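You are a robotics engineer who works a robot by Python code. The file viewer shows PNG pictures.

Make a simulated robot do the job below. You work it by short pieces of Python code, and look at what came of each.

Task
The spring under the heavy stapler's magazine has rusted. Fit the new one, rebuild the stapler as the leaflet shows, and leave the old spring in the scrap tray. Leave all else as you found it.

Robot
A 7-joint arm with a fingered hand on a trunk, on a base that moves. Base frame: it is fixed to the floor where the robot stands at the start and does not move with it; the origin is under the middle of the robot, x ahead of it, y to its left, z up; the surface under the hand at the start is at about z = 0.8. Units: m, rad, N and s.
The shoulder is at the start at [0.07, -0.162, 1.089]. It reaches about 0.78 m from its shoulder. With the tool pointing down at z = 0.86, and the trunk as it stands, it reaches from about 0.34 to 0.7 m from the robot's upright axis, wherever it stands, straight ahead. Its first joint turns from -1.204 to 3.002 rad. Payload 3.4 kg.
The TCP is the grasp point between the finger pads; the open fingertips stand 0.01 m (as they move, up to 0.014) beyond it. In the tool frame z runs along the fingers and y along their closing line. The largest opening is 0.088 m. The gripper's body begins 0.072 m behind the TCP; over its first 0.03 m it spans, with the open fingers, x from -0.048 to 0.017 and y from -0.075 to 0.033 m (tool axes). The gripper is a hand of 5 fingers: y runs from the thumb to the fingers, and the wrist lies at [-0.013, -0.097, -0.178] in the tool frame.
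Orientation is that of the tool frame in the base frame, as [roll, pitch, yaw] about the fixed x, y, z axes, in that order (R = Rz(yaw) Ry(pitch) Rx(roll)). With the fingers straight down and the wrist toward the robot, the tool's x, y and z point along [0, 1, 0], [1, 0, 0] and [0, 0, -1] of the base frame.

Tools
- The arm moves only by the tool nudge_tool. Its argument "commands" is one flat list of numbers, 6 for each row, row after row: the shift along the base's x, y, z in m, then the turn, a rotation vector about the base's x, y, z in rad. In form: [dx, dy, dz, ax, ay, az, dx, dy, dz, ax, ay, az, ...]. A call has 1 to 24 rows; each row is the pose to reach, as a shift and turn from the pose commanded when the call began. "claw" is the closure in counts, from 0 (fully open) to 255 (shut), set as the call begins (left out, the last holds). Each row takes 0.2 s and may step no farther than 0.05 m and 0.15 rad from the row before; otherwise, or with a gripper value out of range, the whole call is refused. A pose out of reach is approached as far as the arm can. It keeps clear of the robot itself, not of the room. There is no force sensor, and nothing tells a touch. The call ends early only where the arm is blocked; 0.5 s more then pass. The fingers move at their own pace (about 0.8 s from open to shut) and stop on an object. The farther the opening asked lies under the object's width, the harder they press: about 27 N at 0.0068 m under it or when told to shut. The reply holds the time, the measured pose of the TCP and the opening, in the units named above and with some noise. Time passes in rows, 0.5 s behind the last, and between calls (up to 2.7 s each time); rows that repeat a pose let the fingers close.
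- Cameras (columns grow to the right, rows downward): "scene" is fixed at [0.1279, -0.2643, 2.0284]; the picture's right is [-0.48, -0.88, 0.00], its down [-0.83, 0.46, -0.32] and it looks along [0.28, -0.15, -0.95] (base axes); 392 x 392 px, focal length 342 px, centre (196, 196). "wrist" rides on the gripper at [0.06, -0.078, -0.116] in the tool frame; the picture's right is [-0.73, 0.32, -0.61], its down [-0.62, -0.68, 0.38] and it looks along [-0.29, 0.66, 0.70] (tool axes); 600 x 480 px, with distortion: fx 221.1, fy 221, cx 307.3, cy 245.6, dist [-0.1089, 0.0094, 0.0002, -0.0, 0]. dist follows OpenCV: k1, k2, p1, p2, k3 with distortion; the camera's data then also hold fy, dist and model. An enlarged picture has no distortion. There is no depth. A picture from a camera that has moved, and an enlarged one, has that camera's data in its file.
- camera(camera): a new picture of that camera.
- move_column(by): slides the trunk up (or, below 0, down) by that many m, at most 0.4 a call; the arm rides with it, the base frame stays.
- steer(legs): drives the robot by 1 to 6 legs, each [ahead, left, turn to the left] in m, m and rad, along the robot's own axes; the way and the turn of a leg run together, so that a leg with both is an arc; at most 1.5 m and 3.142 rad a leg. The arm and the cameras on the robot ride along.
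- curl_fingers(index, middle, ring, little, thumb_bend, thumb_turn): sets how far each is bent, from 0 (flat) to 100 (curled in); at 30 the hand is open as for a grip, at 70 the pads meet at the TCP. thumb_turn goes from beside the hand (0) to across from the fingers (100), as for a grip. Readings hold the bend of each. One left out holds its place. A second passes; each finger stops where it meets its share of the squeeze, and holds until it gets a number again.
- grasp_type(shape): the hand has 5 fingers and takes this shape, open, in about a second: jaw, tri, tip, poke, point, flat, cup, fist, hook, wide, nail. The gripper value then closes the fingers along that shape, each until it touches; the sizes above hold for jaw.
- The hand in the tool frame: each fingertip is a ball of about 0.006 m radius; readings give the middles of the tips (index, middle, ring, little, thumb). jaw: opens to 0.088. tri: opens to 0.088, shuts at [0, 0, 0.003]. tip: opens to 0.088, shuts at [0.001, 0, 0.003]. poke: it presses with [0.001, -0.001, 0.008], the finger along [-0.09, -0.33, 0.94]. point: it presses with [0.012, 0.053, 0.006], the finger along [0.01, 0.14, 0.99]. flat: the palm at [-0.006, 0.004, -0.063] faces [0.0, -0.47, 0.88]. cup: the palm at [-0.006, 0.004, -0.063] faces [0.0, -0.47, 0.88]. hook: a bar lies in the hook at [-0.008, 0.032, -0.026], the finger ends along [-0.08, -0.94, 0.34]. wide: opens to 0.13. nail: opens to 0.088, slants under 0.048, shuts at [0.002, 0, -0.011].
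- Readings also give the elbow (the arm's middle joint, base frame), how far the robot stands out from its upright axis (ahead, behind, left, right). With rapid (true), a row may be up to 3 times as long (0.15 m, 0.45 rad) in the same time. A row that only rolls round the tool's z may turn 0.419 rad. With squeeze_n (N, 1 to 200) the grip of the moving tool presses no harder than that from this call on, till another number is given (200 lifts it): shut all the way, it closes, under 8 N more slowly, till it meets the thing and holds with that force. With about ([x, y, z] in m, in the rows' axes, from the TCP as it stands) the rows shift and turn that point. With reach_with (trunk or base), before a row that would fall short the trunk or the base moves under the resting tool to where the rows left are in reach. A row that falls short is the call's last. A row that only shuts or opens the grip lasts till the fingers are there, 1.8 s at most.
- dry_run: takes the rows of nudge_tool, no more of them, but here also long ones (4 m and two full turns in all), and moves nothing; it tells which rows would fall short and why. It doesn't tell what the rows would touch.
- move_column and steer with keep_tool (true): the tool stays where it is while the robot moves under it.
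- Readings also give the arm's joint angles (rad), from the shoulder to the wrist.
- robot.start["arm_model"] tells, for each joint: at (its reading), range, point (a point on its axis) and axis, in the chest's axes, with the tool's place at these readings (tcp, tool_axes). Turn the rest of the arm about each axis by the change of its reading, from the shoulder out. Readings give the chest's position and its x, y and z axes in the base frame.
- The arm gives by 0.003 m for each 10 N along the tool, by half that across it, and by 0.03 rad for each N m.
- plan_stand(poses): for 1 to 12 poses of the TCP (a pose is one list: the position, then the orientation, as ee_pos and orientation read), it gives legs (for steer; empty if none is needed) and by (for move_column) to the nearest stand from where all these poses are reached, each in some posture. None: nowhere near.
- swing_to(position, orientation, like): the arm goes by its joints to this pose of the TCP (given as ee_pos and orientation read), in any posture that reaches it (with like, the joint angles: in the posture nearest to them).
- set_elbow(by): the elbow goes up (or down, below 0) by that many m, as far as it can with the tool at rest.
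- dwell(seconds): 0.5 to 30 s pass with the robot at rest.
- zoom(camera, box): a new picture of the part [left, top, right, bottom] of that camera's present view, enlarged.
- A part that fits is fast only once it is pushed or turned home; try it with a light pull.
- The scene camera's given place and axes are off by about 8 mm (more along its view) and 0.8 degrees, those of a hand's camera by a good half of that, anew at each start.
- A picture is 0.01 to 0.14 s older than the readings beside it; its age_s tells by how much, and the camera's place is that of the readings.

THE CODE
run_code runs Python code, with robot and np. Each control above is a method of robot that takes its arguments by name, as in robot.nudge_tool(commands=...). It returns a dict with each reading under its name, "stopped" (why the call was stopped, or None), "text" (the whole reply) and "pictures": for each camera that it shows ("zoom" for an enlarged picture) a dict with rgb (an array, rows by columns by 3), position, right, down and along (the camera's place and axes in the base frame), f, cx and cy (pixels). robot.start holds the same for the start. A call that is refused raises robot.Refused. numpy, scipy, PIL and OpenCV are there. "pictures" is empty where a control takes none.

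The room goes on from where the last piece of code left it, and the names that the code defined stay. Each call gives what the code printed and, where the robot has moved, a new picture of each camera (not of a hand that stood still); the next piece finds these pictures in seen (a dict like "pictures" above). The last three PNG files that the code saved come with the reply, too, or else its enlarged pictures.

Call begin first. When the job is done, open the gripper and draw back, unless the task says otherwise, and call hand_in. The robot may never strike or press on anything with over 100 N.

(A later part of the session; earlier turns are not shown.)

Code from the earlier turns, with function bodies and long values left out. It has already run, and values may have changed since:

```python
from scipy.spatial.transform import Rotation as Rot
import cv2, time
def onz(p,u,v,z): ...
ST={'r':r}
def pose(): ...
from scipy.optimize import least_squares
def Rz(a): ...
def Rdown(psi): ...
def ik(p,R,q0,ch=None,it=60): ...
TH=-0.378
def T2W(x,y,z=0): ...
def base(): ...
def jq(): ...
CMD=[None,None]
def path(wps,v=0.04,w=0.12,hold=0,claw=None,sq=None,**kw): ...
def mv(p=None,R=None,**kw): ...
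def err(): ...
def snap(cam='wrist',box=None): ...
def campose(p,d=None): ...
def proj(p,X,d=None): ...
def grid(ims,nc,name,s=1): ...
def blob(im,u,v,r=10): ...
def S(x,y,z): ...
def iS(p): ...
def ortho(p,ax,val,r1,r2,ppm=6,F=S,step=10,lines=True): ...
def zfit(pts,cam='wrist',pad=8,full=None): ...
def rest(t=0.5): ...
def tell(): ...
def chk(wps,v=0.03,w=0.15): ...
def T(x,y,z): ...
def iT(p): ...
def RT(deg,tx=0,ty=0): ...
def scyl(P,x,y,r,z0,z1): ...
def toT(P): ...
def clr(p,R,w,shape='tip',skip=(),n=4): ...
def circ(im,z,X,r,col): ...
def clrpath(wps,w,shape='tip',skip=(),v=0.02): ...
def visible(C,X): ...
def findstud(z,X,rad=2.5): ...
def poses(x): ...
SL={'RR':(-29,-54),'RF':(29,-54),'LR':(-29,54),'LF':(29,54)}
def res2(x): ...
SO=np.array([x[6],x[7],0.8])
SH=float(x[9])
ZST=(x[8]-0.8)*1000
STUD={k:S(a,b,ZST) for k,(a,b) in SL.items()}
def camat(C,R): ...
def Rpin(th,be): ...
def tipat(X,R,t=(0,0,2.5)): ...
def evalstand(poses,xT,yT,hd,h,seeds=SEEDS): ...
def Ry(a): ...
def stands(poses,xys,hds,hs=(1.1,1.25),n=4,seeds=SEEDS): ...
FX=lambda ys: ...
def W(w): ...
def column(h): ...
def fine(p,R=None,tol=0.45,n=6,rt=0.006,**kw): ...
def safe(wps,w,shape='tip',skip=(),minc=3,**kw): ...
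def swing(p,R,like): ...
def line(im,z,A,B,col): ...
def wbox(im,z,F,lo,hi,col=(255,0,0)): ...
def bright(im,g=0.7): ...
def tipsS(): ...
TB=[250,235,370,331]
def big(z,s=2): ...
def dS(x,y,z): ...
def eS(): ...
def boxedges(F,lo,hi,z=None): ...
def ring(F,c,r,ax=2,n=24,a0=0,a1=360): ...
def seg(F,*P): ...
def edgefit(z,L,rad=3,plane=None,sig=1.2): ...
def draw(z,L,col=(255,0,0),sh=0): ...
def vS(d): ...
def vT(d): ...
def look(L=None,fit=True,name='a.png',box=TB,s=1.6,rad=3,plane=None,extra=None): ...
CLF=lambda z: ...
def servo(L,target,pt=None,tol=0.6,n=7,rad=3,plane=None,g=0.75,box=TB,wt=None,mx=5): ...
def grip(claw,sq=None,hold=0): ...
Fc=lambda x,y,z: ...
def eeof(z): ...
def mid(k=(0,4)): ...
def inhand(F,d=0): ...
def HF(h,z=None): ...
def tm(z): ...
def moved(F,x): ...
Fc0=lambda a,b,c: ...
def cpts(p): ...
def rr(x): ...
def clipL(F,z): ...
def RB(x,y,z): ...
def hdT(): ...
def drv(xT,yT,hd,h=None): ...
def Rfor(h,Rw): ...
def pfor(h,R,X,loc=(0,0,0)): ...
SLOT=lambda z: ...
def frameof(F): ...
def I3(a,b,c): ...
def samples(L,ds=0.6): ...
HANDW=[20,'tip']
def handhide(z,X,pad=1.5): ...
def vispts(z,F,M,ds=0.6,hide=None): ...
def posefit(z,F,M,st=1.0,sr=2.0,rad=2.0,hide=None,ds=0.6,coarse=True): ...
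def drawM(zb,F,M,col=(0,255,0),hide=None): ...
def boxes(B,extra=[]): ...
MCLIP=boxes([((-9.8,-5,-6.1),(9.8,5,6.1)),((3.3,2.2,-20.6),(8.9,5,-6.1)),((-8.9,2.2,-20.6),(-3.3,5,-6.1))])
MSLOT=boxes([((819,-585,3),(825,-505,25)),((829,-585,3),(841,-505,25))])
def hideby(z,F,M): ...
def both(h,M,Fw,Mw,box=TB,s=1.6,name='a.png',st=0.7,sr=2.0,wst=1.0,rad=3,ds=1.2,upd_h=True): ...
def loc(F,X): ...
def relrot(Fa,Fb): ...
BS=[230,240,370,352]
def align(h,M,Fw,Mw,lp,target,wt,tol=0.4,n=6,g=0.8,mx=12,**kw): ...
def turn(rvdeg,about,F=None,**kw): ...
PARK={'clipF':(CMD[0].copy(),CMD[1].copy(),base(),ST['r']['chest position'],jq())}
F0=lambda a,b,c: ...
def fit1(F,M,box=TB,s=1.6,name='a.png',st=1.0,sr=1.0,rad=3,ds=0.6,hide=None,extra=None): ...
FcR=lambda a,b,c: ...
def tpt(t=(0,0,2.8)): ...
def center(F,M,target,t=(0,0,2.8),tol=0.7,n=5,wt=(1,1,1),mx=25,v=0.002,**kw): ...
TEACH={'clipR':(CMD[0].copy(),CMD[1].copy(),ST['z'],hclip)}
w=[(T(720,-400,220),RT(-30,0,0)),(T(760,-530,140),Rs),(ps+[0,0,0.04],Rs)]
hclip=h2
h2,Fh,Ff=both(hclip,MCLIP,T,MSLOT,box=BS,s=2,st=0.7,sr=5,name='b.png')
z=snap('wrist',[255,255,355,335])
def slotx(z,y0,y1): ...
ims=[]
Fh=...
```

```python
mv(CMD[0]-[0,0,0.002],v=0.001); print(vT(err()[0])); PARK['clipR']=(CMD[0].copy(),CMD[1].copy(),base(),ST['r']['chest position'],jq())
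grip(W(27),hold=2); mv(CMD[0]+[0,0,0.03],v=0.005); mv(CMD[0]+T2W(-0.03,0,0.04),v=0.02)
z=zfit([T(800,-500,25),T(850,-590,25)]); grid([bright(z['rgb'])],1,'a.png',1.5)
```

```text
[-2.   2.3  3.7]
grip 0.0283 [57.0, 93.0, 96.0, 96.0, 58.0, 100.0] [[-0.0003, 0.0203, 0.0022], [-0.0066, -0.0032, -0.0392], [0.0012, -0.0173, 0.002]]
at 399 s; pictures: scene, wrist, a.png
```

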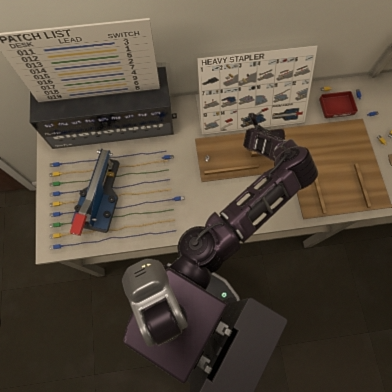

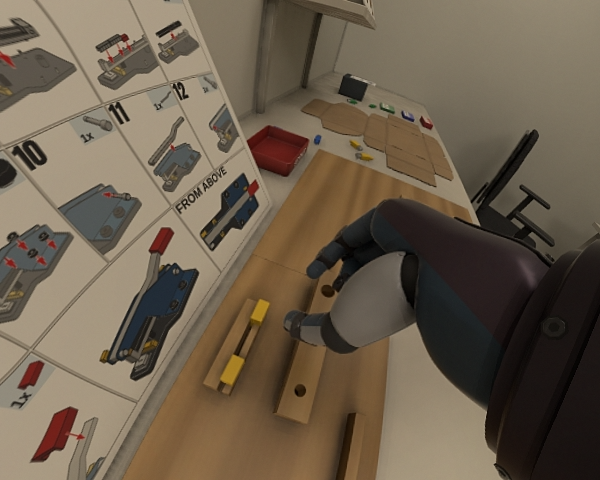

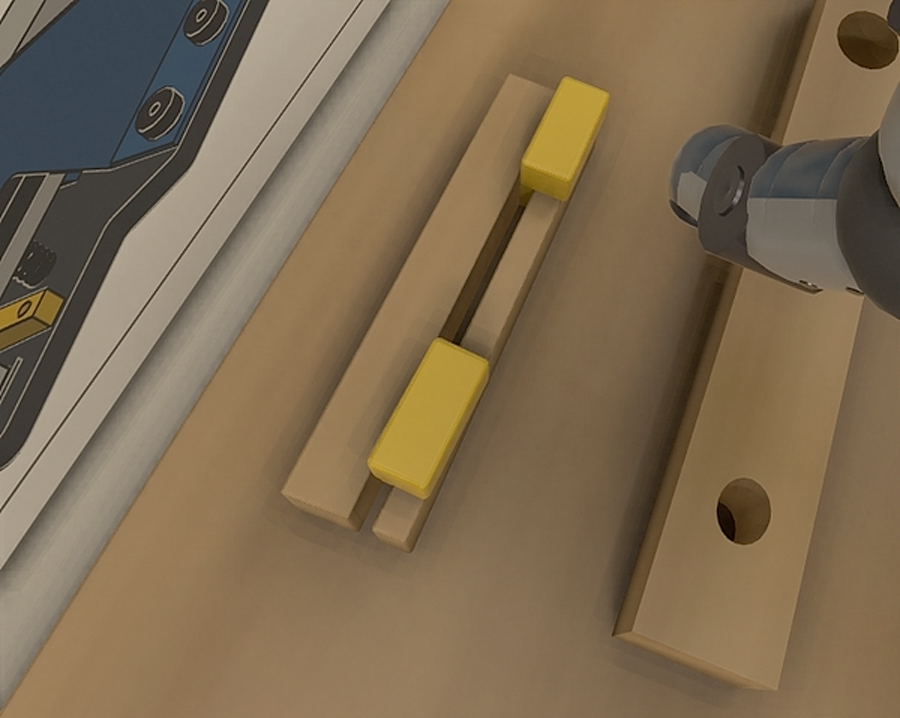

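```python
safe([(T(740,-560,170),None),(T(780,-640,250),RT(-20,0,-25))],28); rest()
n=np.array([0.52,0,1]);n/=np.linalg.norm(n)
LF=lambda a,b,c:T(868+b*n[0]-c*n[2],-a,b*n[2]+c*n[0])
f=snap(); ims=[]
for a0,b0 in [(310,170),(450,170),(590,170),(310,80)]:
    z=zfit([LF(a0,b0,0),LF(a0+160,b0,0),LF(a0,b0+110,0),LF(a0+160,b0+110,0)],full=f,pad=2); ims.append(ortho(z,'z',0,(a0,a0+160),(b0,b0+110),5.5,F=LF,step=1000))
grid(ims,2,'a.png')
```

```text
at 403 s; pictures: scene, wrist, a.png
```

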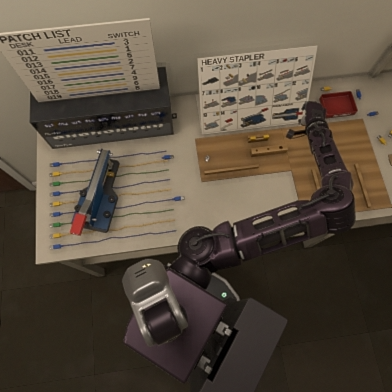

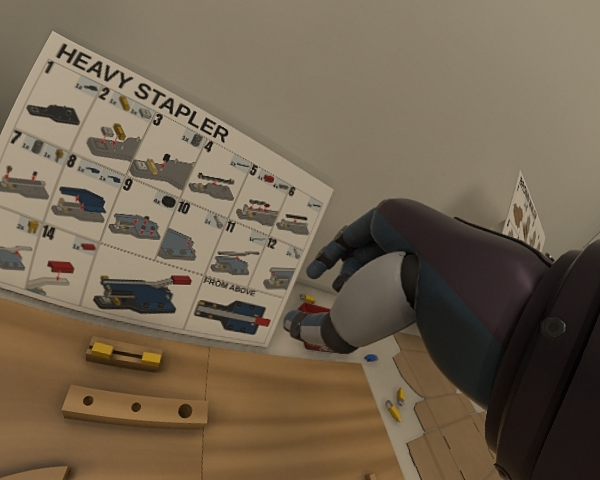

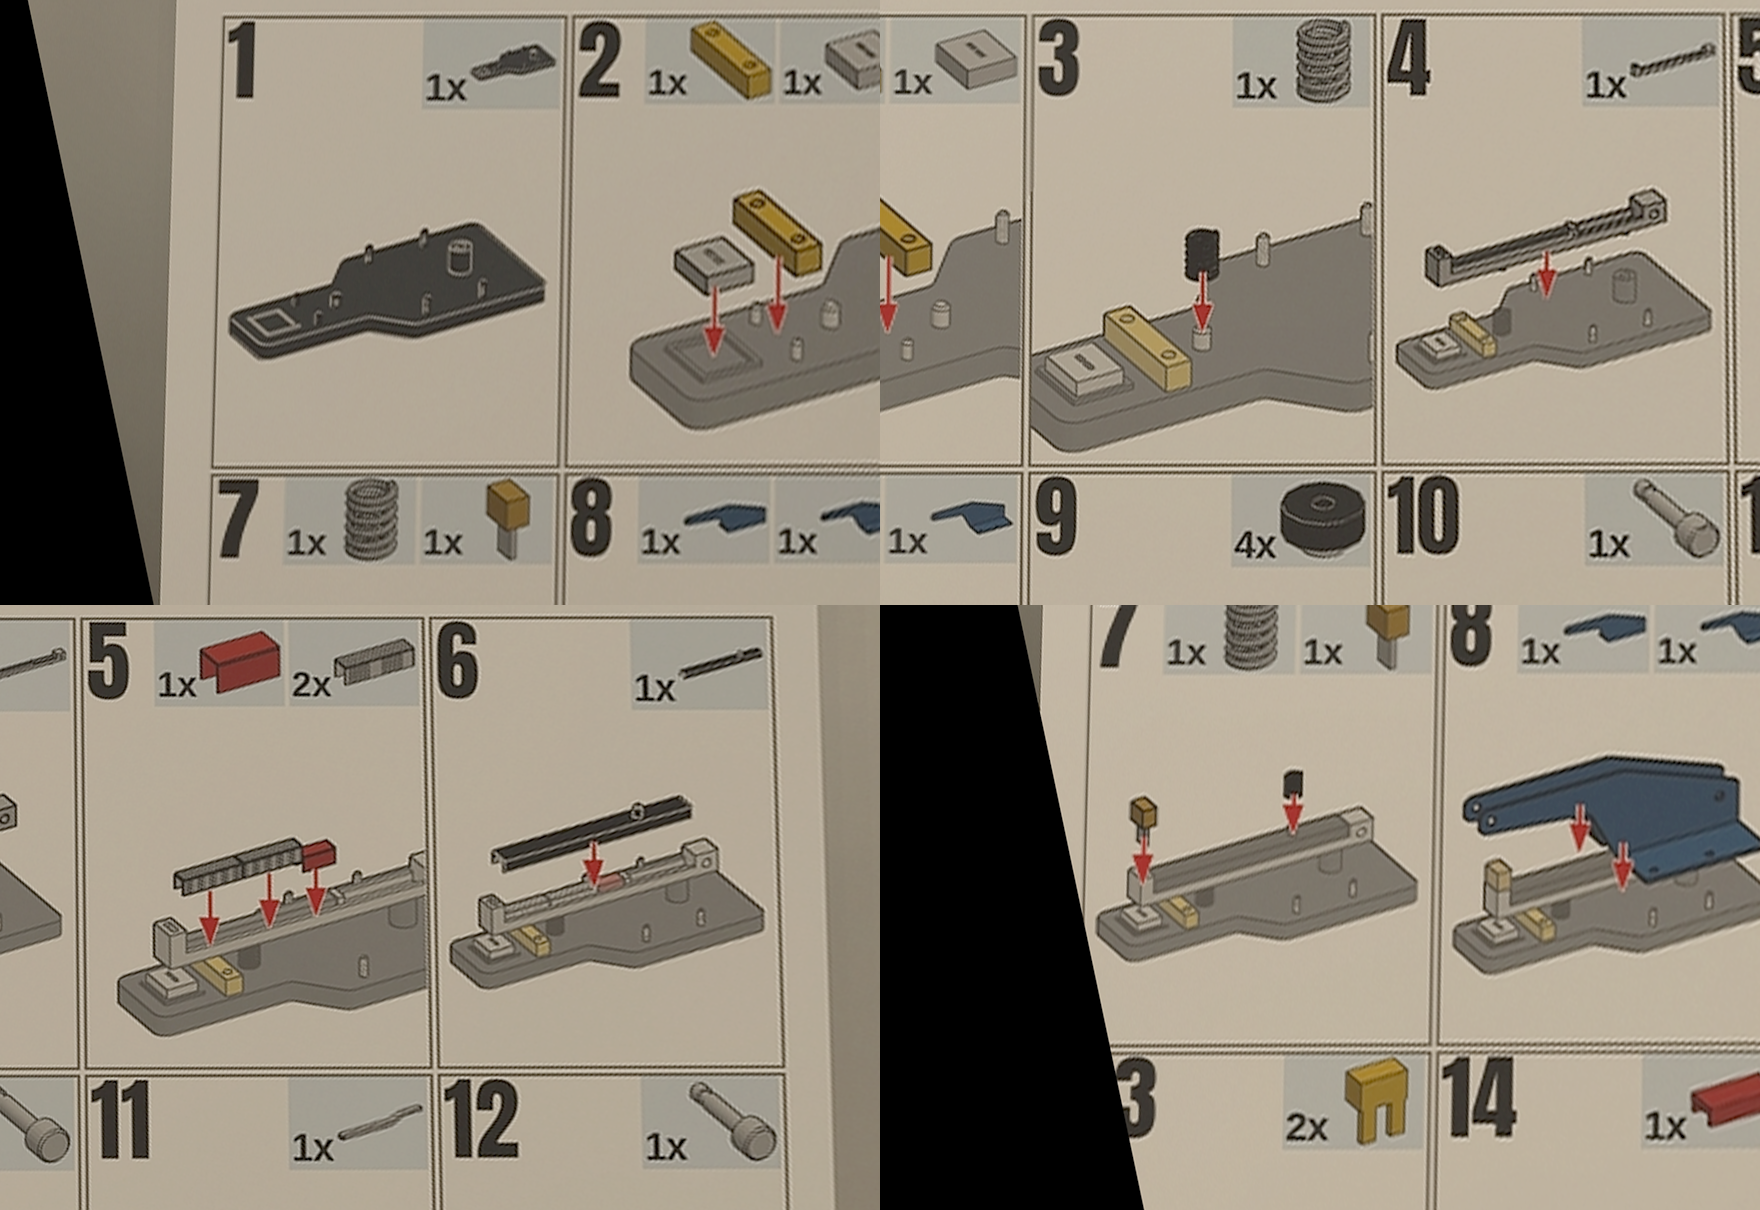

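```python
Rp=Rpin(135,120); t=time.time()
for X in [S(176.5,22.5,95),S(176.5,72,95),S(-61.5,22.5,52),S(-61.5,72,52)]: print(clr(tipat(X,Rp),Rp,26,n=5))
print('front'); stands([(tipat(S(176.5,23,95),Rp),Rp),(tipat(S(176.5,70,95),Rp),Rp),(tipat(S(146.5,70,200),Rp),Rp)],[(0.5,0.75),(0.6,0.75),(0.55,0.68),(0.5,0.85)],[-15,0,20],hs=(1.3,1.4),n=4)
def Rpark(ph,th=135):
    "pin straight down; tool y at ph deg from bench x"
    a=np.radians(th-90); Q=Rot.from_rotvec([0,-a,0]).as_matrix(); R=Rz(TH)@Rdown(np.radians(ph))@Q
    assert (R@np.array([-np.cos(np.radians(th)),0,np.sin(np.radians(th))]))[2]<-0.999; return R
for ph in (0,30,60,90):
    R=Rpark(ph); print('park',ph,clr(tipat(T(770,-523,52),R),R,26,n=3)); stands([(tipat(T(770,-523,52),R),R),(tipat(T(770,-523,120),R),R)],[(0.175,y) for y in (-0.1,-0.25,-0.4,-0.55)],[0,25,50],hs=(1.15,1.3),n=2)
print(time.time()-t)
```

```text
[(1.3, 'index', 'plateL'), (4.1, 'thumb', 'plateL'), (5.2, 'index', 'mag'), (7.0, 'index', 'lever'), (9.1, 'thumb', 'lever')]
[(22.9, 'wrist', 'switch'), (30.7, 'palm', 'switch'), (38.8, 'little', 'switch'), (44.1, 'thumb', 'switch'), (46.4, 'ring', 'switch')]
[(1.1, 'index', 'plateL'), (2.2, 'thumb', 'plateL'), (6.1, 'index', 'mag'), (7.0, 'ring', 'plateL'), (7.5, 'thumb', 'mag')]
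[(11.7, 'index', 'plateL'), (15.0, 'index', 'base'), (26.3, 'index', 'nutLR'), (27.0, 'ring', 'table'), (27.6, 'index', 'table')]
front
    (0.56, 0.6, 0.75, 0, 1.3, [0.52, 1.51, -1.62, 1.31, 0.72, -0.62, -1.53])
    (0.51, 0.6, 0.75, 20, 1.3, [0.23, 1.55, -2.05, 1.2, 0.08, -0.23, -0.25])
    (0.51, 0.55, 0.68, 20, 1.3, [0.5, 1.64, -2.0, 1.49, 0.54, -0.54, -0.87])
    (0.42, 0.55, 0.68, 20, 1.4, [0.19, 1.28, -1.82, 1.05, 0.57, -0.41, -0.77])
park 0 [(13.6, 'index', 'blocks'), (14.6, 'thumb', 'blocks'), (39.7, 'middle', 'blocks')]
    (0.44, 0.175, -0.1, 25, 1.3, [0.45, 1.16, -1.2, 1.09, 0.11, -0.81, 1.1])
    (0.43, 0.175, -0.1, 50, 1.15, [1.13, 2.01, -2.08, 1.55, 0.31, -0.75, 1.23])
park 30 [(13.0, 'index', 'blocks'), (14.1, 'thumb', 'blocks'), (39.7, 'middle', 'blocks')]
    (0.74, 0.175, -0.1, 25, 1.15, [1.13, 1.7, -1.81, 1.6, 0.04, -0.43, 0.88])
    (0.61, 0.175, -0.1, 0, 1.15, [1.29, 1.12, -1.75, 1.46, 0.36, -0.54, 0.4])
park 60 [(12.6, 'index', 'blocks'), (13.7, 'thumb', 'blocks'), (39.7, 'middle', 'blocks')]
    (0.7, 0.175, -0.4, 25, 1.3, [0.79, 1.08, -1.68, 1.58, -0.43, -0.67, 1.05])
    (0.61, 0.175, -0.25, 25, 1.3, [-0.2, 1.07, -0.32, 1.37, -0.19, -0.1, 0.34])
park 90 [(12.6, 'index', 'blocks'), (13.7, 'thumb', 'blocks'), (39.7, 'middle', 'blocks')]
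    (0.68, 0.175, -0.25, 25, 1.15, [0.8, 1.64, -1.48, 1.49, 0.1, 0.46, 0.22])
    (0.68, 0.175, -0.55, 50, 1.3, [0.62, 1.32, -1.68, 1.6, -0.98, -0.56, 1.53])
14.0358145236969
at 403 s; pictures: none, as the robot has not moved
```

```python
safe([(T(700,-560,300),RT(0,0,0))],28)
w=[(RB(0.15,-0.52,1.12),RT(-10,0,0))]; print(chk(w),iT(w[0][0])); safe(w,28)
drv(0.15,0.3,0,1.32); print(iT(pose()[0]),jq(),ST['r']['stands out'])
drv(0.15,0.76,0,1.32)
```

```text
Traceback (most recent call last):
  File "code67", line 2, in <module>
    safe([(T(700,-560,300),RT(0,0,0))],28)
    ~~~~^^^^^^^^^^^^^^^^^^^^^^^^^^^^^^^^^^
  File "code38", line 17, in safe
    if c[0]<0.02 or c[1]<0.9 or k[0]<minc: raise Exception('unsafe %s %s'%(c,k))
                                           ^^^^^^^^^^^^^^^^^^^^^^^^^^^^^^^^^^^^^
Exception: unsafe (0.006, 1.164, array([ 0.48,  2.56, -1.79,  1.7 ,  0.41,  0.4 ,  1.85])) (181.3, 'index', 'leaflet')
at 403 s; pictures: none, as the robot has not moved
```

```python
w=[(T(740,-450,240),RT(10,0,0)),(RB(0.27,-0.50,1.06),RT(30,0,0))]; print(chk(w),iT(w[1][0])); safe(w,28)
drv(0.15,0.3,0,1.3); print(iT(pose()[0]),jq(),ST['r']['stands out'])
drv(0.15,0.76,0,1.3)
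```

```text
(0.134, 1.15, array([ 0.23,  2.43, -1.15,  2.11,  0.6 ,  0.04,  1.6 ])) [ 741.6168 -294.5608  260.    ]
base [ 0.2492  0.222  -0.392 ] T [0.1497 0.2983]
[ 415.1397 -200.8679  338.3   ] [ 0.255  2.436 -1.15   2.138 -0.073  0.016  2.272] [0.312, 0.261, 0.261, 0.553]
base [ 0.4167  0.6443 -0.377 ] T [0.1495 0.7526]
at 416 s; pictures: scene, wrist
```

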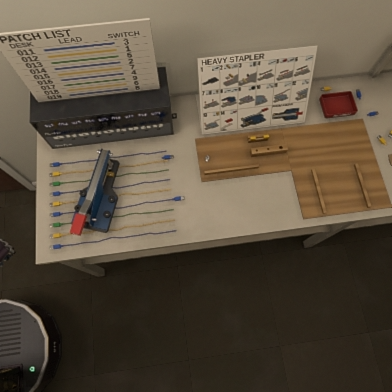

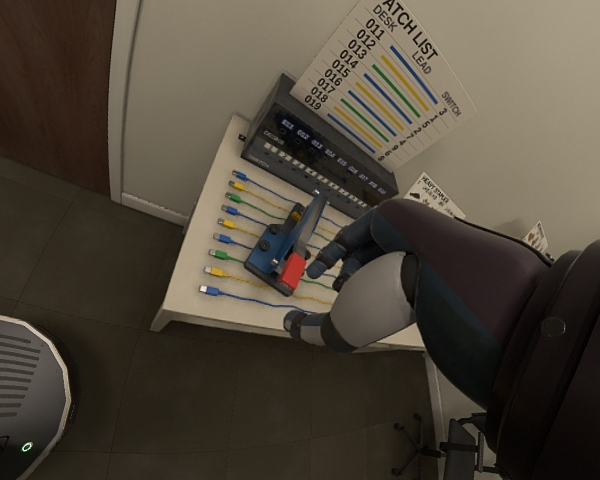

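```python
QPIN=[0.52,1.51,-1.62,1.31,0.72,-0.62,-1.53]
p=RB(0.10,-0.58,1.04); print(ik(p,Rp,QPIN)); swing(p,Rp,QPIN); print(jq(),ST['r']['stands out'],ST['r']['chest position'])
drv(0.58,0.76,0,1.3); print(iT(pose()[0]),jq())
w=[(tipat(S(140,80,170),Rp),Rp),(tipat(S(176.5,55,95),Rp),Rp)]; print(chk(w),clrpath(w,28))
```

```text
(array([ 0.1085,  2.1433, -1.5124,  2.2599,  0.2317, -0.7728, -0.8517]), np.float64(4.041272810440265e-16), np.float64(0.2533385386559548))
[ 0.066  2.149 -1.491  2.269  0.215 -0.771 -0.813] [0.261, 0.261, 0.261, 0.597] [0.4154, 0.6419, 1.2992]
base [ 0.8144  0.4956 -0.366 ] T [0.574  0.7612]
[682.8501 181.4218 239.5   ] [ 0.066  2.15  -1.487  2.269  0.218 -0.77  -0.813]
(0.33, 0.994, array([-0.05,  1.47, -0.87,  1.37,  0.7 , -0.79, -1.63])) (28.7, 'wrist', 'switch')
at 422 s; pictures: scene, wrist
```

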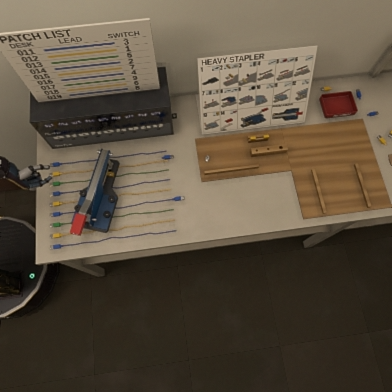

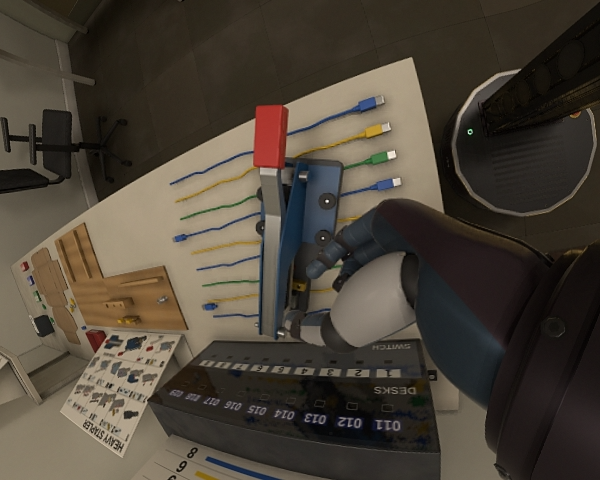

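```python
def revM(F,z,prof,ax=1,rings=None):
    """body of revolution about local axis ax; prof: [(t,r),...]"""
    o,E=frameof(F); C=np.linalg.solve(E.T,campose(z)[0]-o); b,c=(ax+1)%3,(ax+2)%3; dd=np.hypot(C[b],C[c]); a0=np.arctan2(C[c],C[b]); L=[]
    def pt(t,r,a):
        P=np.zeros(3);P[ax]=t;P[b]=r*np.cos(a);P[c]=r*np.sin(a);return P
    for (t0,r0),(t1,r1) in zip(prof[:-1],prof[1:]):
        if abs(t1-t0)<0.3: continue
        k=(r1-r0)/(t1-t0); cs=(r0+k*(C[ax]-t0))/dd
        if abs(cs)<1:
            for sg in (1,-1): L.append((pt(t0,r0,a0+sg*np.arccos(cs)),pt(t1,r1,a0+sg*np.arccos(cs))))
    for i in (rings if rings is not None else range(len(prof))):
        t,r=prof[i]; cc=np.zeros(3);cc[ax]=t; L+=ring(I3,cc,r,ax,n=int(max(16,r*5)))
    ts=np.array([p[0] for p in prof],float)+np.arange(len(prof))*1e-4;rs=np.array([p[1] for p in prof])
    def sdf(P):
        return np.maximum(np.hypot(P[:,b],P[:,c])-np.interp(P[:,ax],ts,rs),np.maximum(ts[0]-P[:,ax],P[:,ax]-ts[-1]))
    return dict(L=L,sdf=sdf,far=60)
PINP=[(-49.5,2.7),(-46.5,4),(-42.5,4),(-42.5,2.5),(-37.5,2.5),(-37.5,4),(-6,4),(-6,8),(5,8),(6,7)]
HEADP=[(-6,8),(5,8),(6,7)]
path(w[:1],claw=W(28)); mv(tipat(S(176.5,50,95),Rp),v=0.02); rest(); tell(); HANDW[0]=28
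FpF=lambda a,b,c:S(176.5+a,21.5+b,95+c)
Fh=fit1(FpF,revM(FpF,snap(),HEADP),box=BS,s=2,sr=0.3); print(ST['fit'],loc(Fh,tpt()))
```

```text
S [175.4  49.2  95.7] err [ 0.4 -2.6 -0.2] [-0.23 -0.04  0.01] grip 0.0289 q [-0.108  1.47  -0.81   1.356  0.702 -0.785 -1.642]
[ 0.1  1.4  1.2  0.  -0.   0.2] [ 1.7971 26.2985  1.0385]
at 426 s; pictures: scene, wrist, a.png
```

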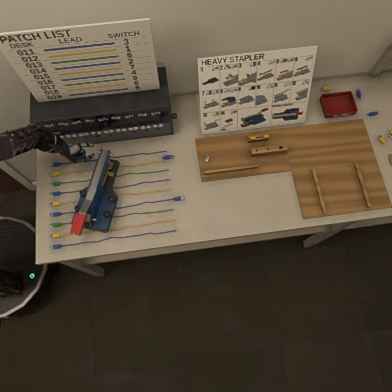

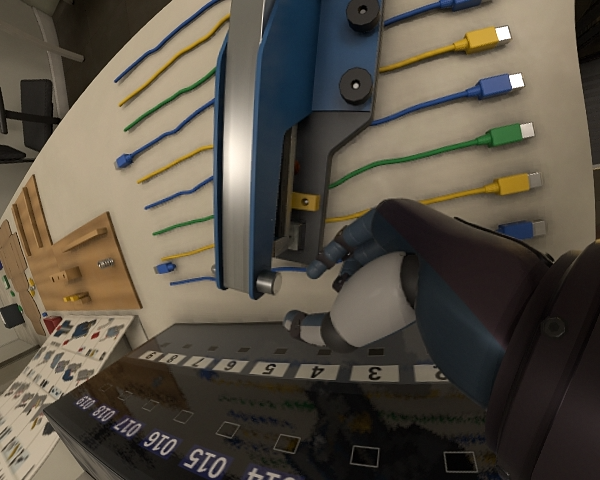

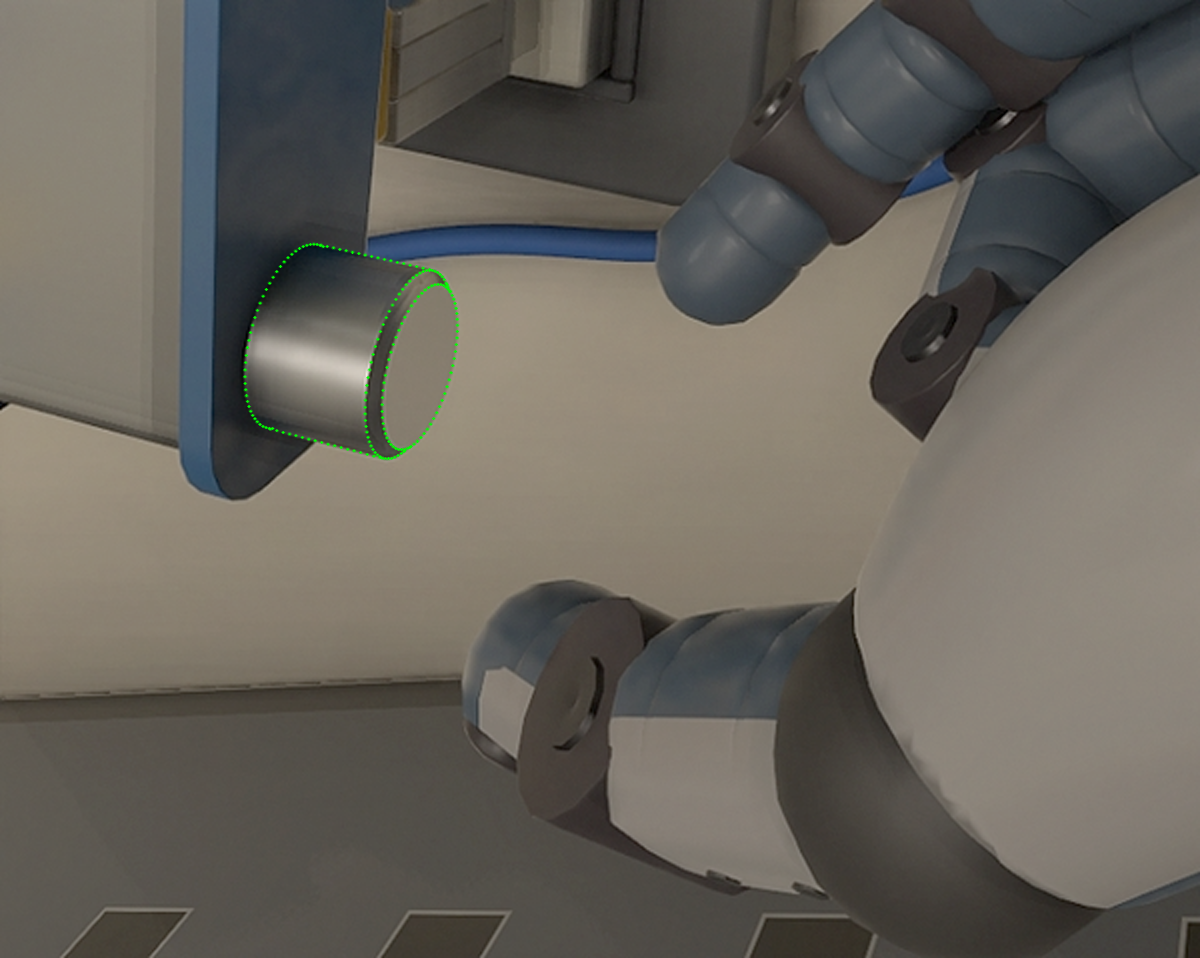

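```python
_posefit,_drawM,_hideby=posefit,drawM,hideby
def posefit(z,F,M,*a,**k): return _posefit(z,F,M(F,z) if callable(M) else M,*a,**k)
def drawM(z,F,M,*a,**k): return _drawM(z,F,M(F,z) if callable(M) else M,*a,**k)
def hideby(z,F,M): return _hideby(z,F,M(F,z) if callable(M) else M)
MPH=lambda F,z:revM(F,z,HEADP); MPIN=lambda F,z:revM(F,z,PINP)
Fh=center(FpF,MPH,(0,8,0),n=2,box=TB,sr=0.3,st=0.7); Fh=center(FpF,MPH,(0,1.5,0),box=TB,sr=0.3,st=0.7,tol=0.6)
grip(255,sq=20); HANDW[0]=14; Fh=fit1(FpF,MPH,box=TB,name='b.png',sr=0.3,st=0.7); print(ST['fit'],loc(Fh,tpt())); hpin=inhand(Fh)
```

```text
c 0 [ 1.7 26.4  1.2] [ 0.2  1.3  1.   0.  -0.   0.2]
  c 1 [ 0.   9.8 -1.1] [-1.5  0.3 -1.   0.   0.   0.2]
  c 0 [ 0.   9.8 -1.1] [-1.4  0.3 -1.  -0.   0.   0.2]
  c 1 [0.1 1.1 0.3] [-0.5  0.8  0.2  0.  -0.   0.2]
grip 0.0098 [65.0, 100.0, 100.0, 100.0, 65.0, 100.0] [[0.0007, 0.011, 0.0032], [-0.0073, -0.0019, -0.0496], [0.0003, -0.0112, 0.002]]
[-0.7  1.  -0.9 -0.2 -0.   0.2] [0.5904 1.3719 1.3684]
at 432 s; pictures: scene, wrist, a.png, b.png
```

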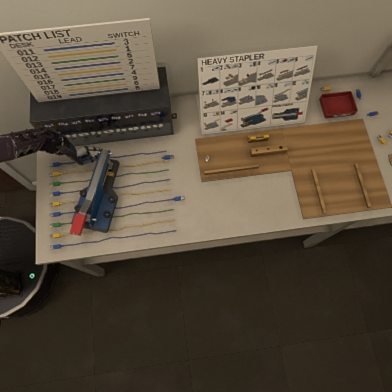

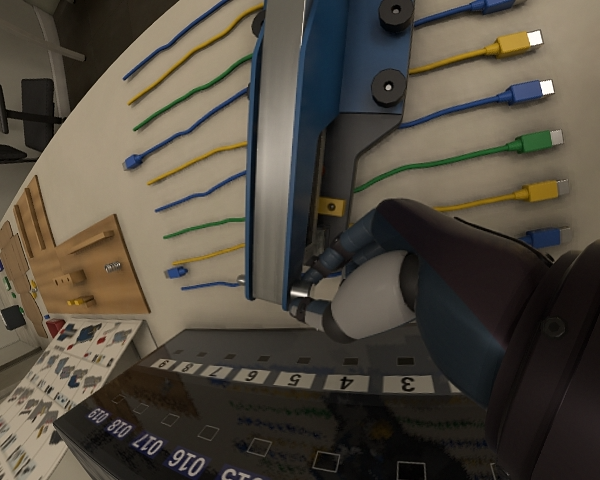

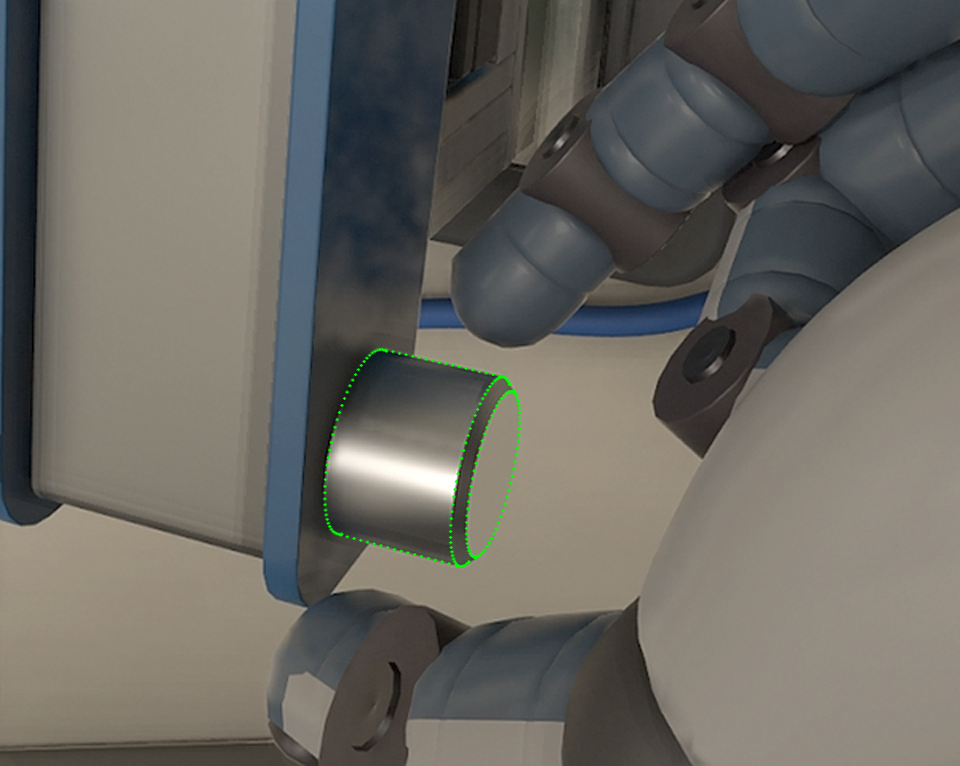

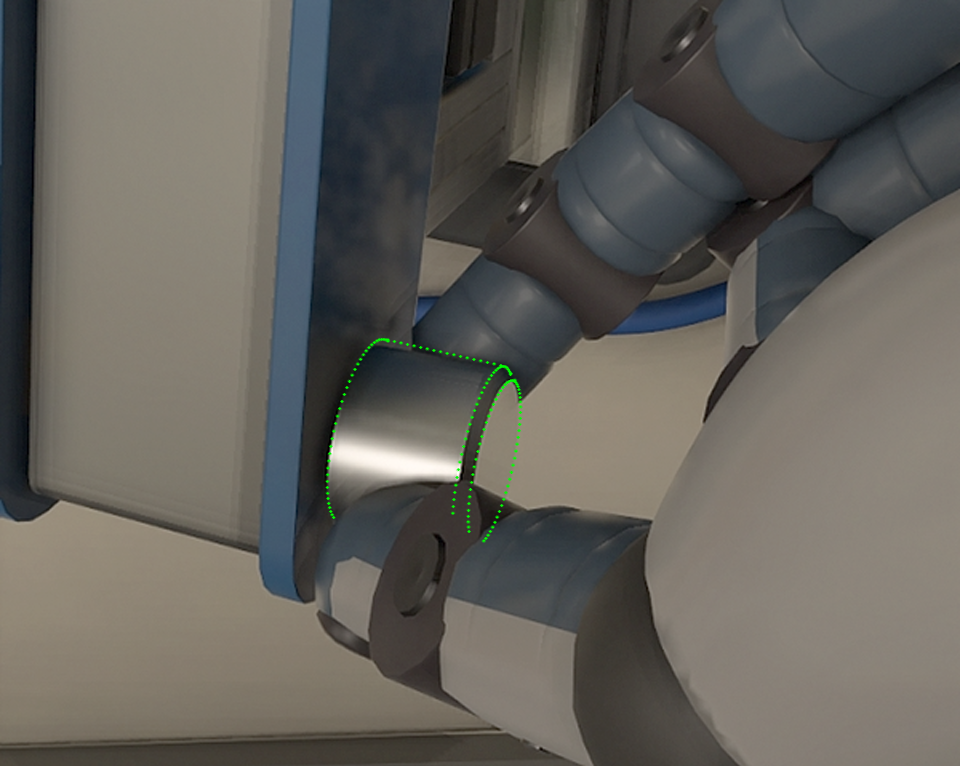

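```python
p0=CMD[0].copy(); TEACH['pinF']=(CMD[0].copy(),CMD[1].copy(),ST['z'],hpin,base(),ST['r']['chest position'],jq()); ims=[]
BP=[200,225,360,353]
for dy in (4,12,24,36):
    mv(p0+dS(0,dy,0),v=0.002); Fh=fit1(HF(hpin,snap()),MPH,box=BP,name=None,s=1.4,st=0.7,sr=2,rad=2); print(dy,ST['fit'],vS(err()[0]),ST['r']['grip_width']); ims.append(ST['zb']['rgb'])
    if abs(ST['fit'][1])>1.6 or abs(vS(err()[0])[1]+2)>4: break
grid(ims,2,'a.png')
```

```text
4 [ 0.1  0.1  0.4 -1.3  0.   2.9] [-1.1 -0.3  0.6] 0.0098
12 [ 0.1 -1.3  0.5 -0.5  0.   2.4] [-1.9 -4.4  0.7] 0.0097
24 [-0.  -0.6  0.5 -0.6  0.  -0.4] [-1.4 -6.7  0.3] 0.0092
at 436 s; pictures: scene, wrist, a.png
```

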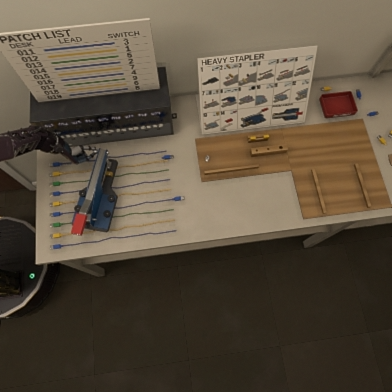

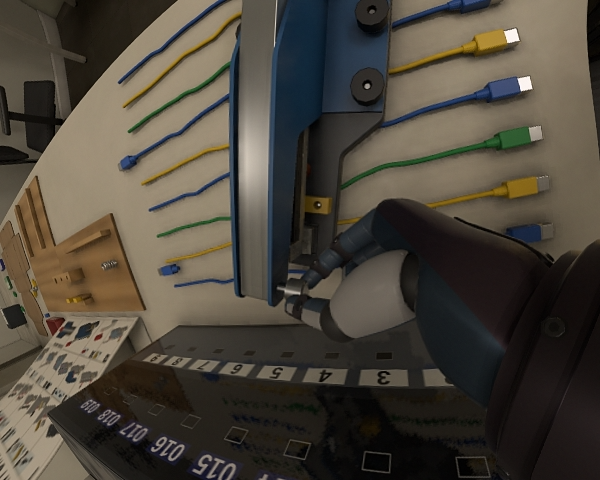

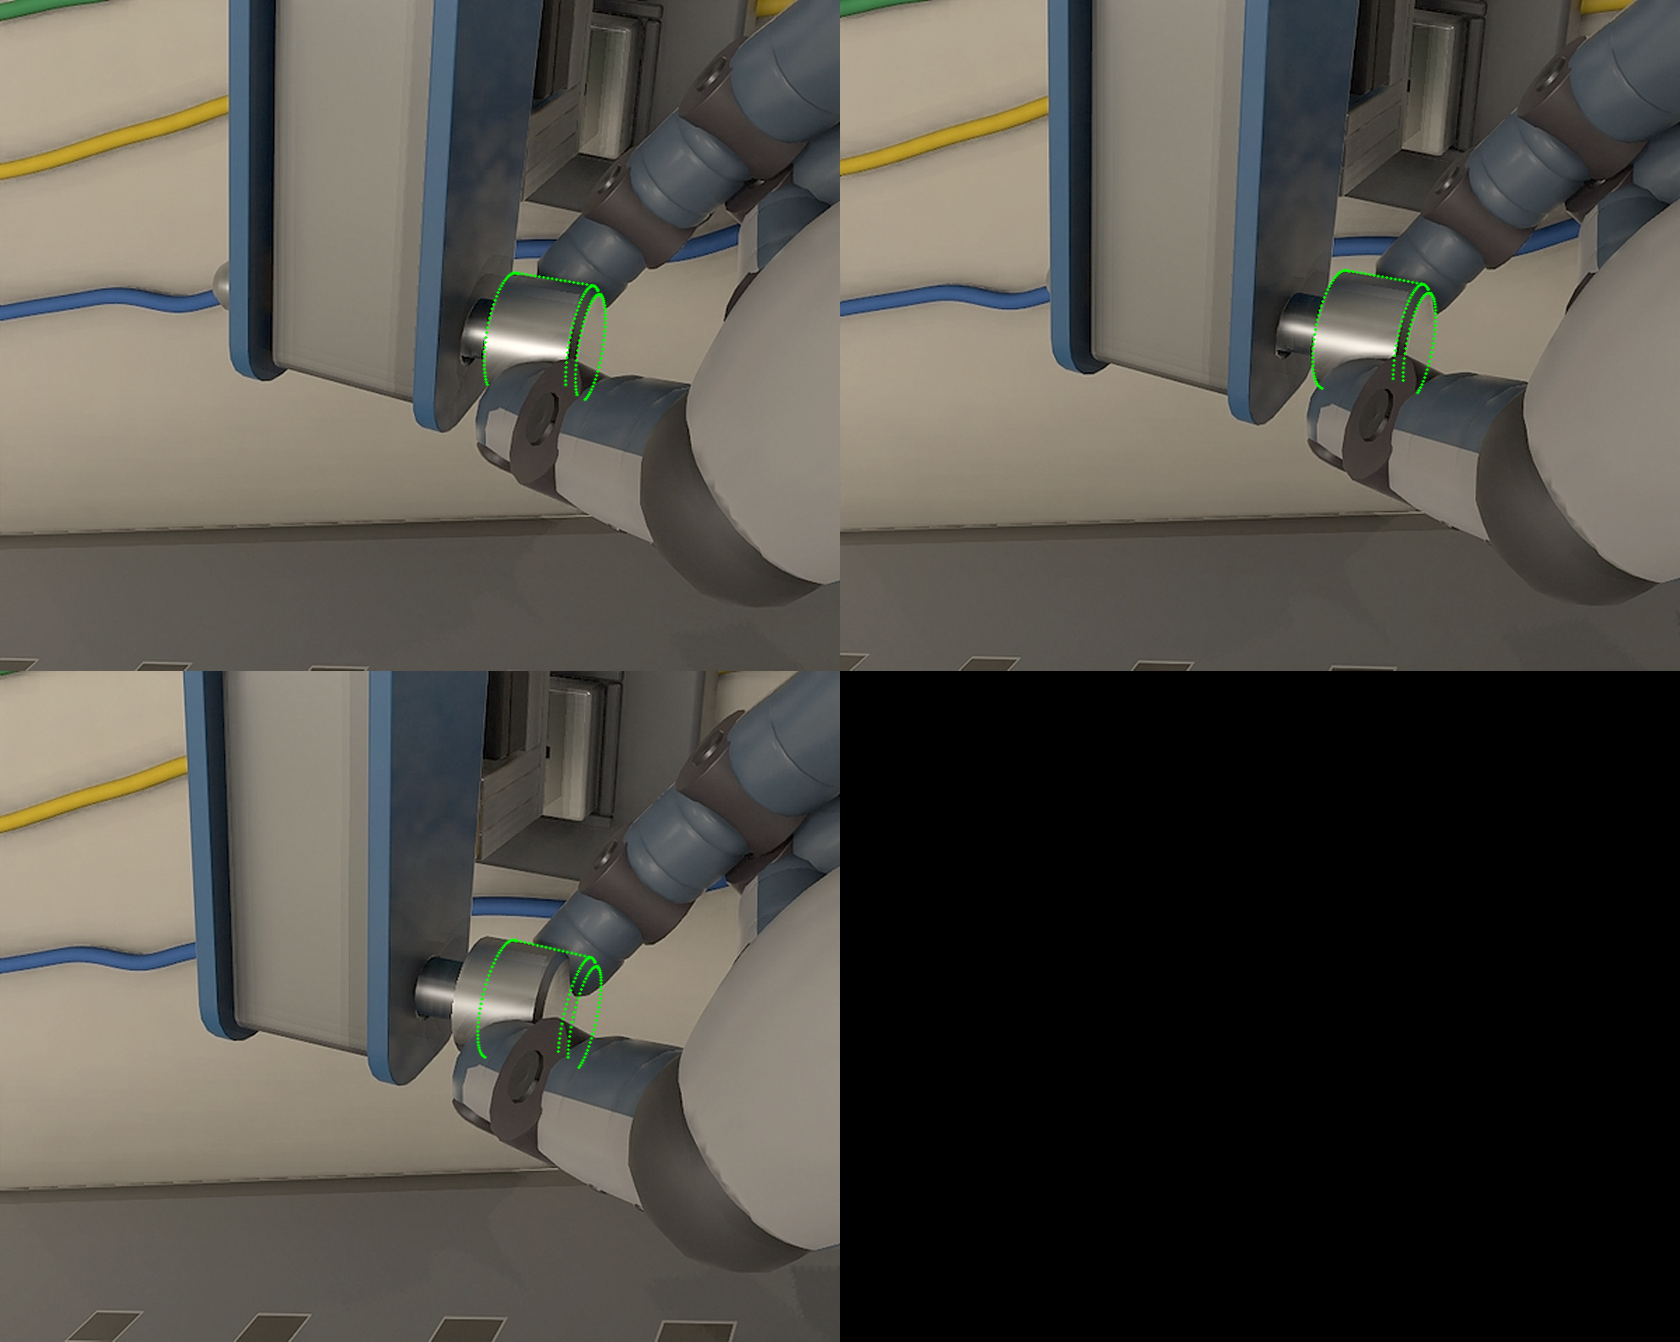

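```python
mv(CMD[0]+dS(0,-6,0),v=0.001); print(vS(err()[0]))
grip(W(26),hold=1); mv(CMD[0]+dS(0,12,0),v=0.003); rest(); HANDW[0]=26
f=snap(); z=zfit([STUD['LR'],STUD['LF']],full=f,pad=15)
zz=snap('wrist',BP); zb=big(zz,1.6); draw(zb,seg(S,(100,15,107),(184,15,107))+seg(S,(100,-15,107),(184,-15,107)))
im=bright(z['rgb']); 
for k in STUD: cv2.circle(im,tuple(int(a) for a in proj(z,STUD[k])),4,(255,0,0),1)
grid([zb['rgb'],im],2,'a.png')
```

```text
[-0.5 -0.5  0.9]
grip 0.0269 [58.0, 94.0, 96.0, 97.0, 58.0, 100.0] [[-0.0002, 0.0189, 0.0034], [-0.0071, -0.0025, -0.0409], [-0.0004, -0.0204, 0.0018]]
at 440 s; pictures: scene, wrist, a.png
```

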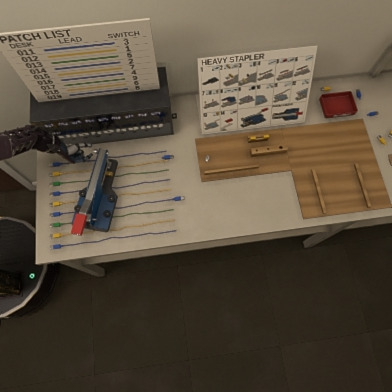

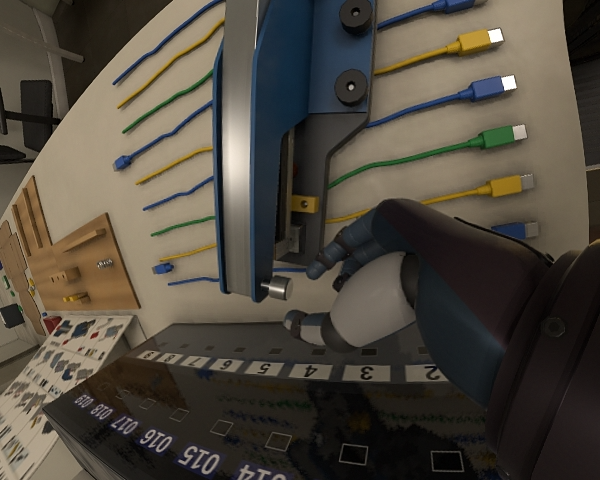

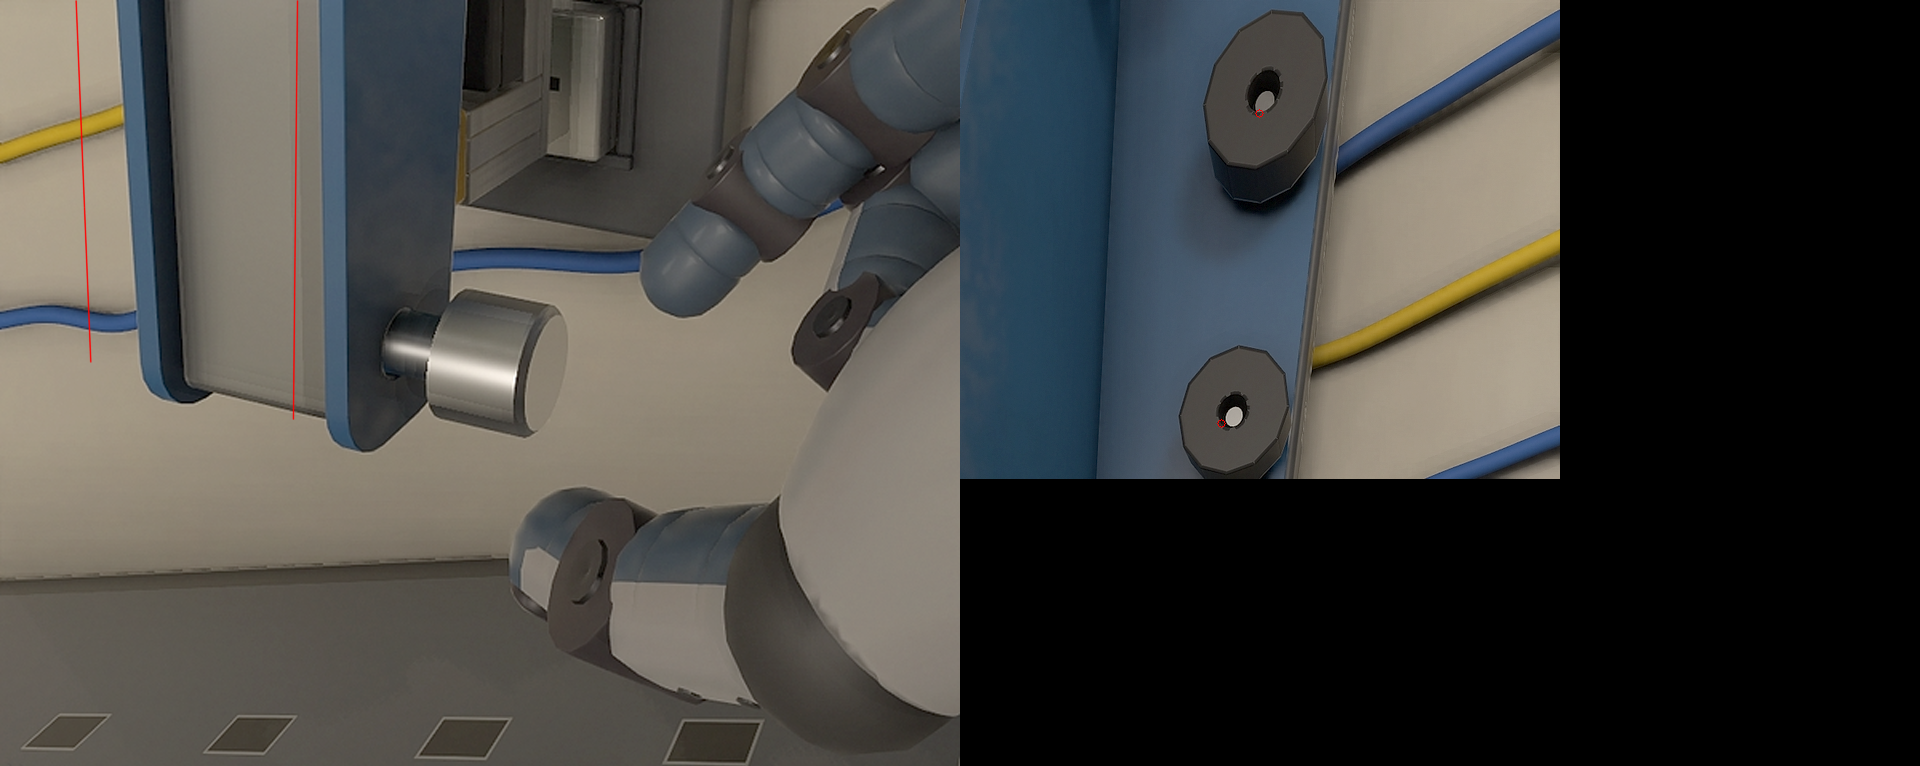

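```python
SO0,SH0=SO.copy(),SH
def setS(dx,dy,da):
    global SO,SH,STUD
    SO=SO+dS(dx,dy,0); SH=SH+np.radians(da); STUD={k:S(a,b,ZST) for k,(a,b) in SL.items()}
    print('stapler now off its first place by',(Rz(-SH0)@(SO-SO0)*1000).round(1),round(np.degrees(SH-SH0),2))
def fit2d(pairs,ypairs=()):
    def r(x):
        R=Rz(np.radians(x[2]))[:2,:2]; return np.r_[np.concatenate([R@np.array(a[:2])+x[:2]-np.array(b[:2]) for a,b in pairs]),[(R@np.array(a[:2])+x[:2])[1]-b for a,b in ypairs]]
    s=least_squares(r,np.zeros(3)); print('fit2d',s.x.round(2),s.fun.round(1)); return s.x
pr=[(SL[k],iS(onz(z,*blob(z['rgb'],u,v,16)[0],STUD[k][2]))) for k,(u,v) in dict(LR=(305,101),LF=(274,416)).items()]; print(pr)
L=sum([seg(S,(150,y+7,106.7),(182,y+7,106.7)) for y in (15,12,-12,-15)],[]); d=edgefit(zz,L,rad=2.4,plane=(dS(0,1000,0),dS(1,0,0))); print(vS(d))
xx=fit2d(pr,[((166,0),7+vS(d)[1])]); setS(*xx)
Rp=Rpin(135,120); FpF2=lambda a,b,c:S(176.5+a,27.5+b,95+c)
mv(CMD[0],Rp); Fh=fit1(FpF2,MPH,box=BP,sr=2,st=0.7,s=2,extra=lambda zb:draw(zb,sum([seg(S,(100,y,106.7),(182,y,106.7)) for y in (15,12,-12,-15)],[])+ring(S,(176.5,15,95),4.5,1))); print(ST['fit'])
```

```text
[((-29, 54), array([-30.0124,  55.4508,  33.7717])), ((29, 54), array([27.6751, 56.6586, 33.7717]))]
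[-0.  -0.3  0. ]
fit2d [0.3  2.11 1.56] [-0.1 -0.2  0.1  0.2 -0.1]
stapler now off its first place by [0.3 2.1 0. ] 1.56
[ 0.9  1.6  0.6 -1.6  0.1 -0.3]
at 441 s; pictures: scene, wrist, a.png
```

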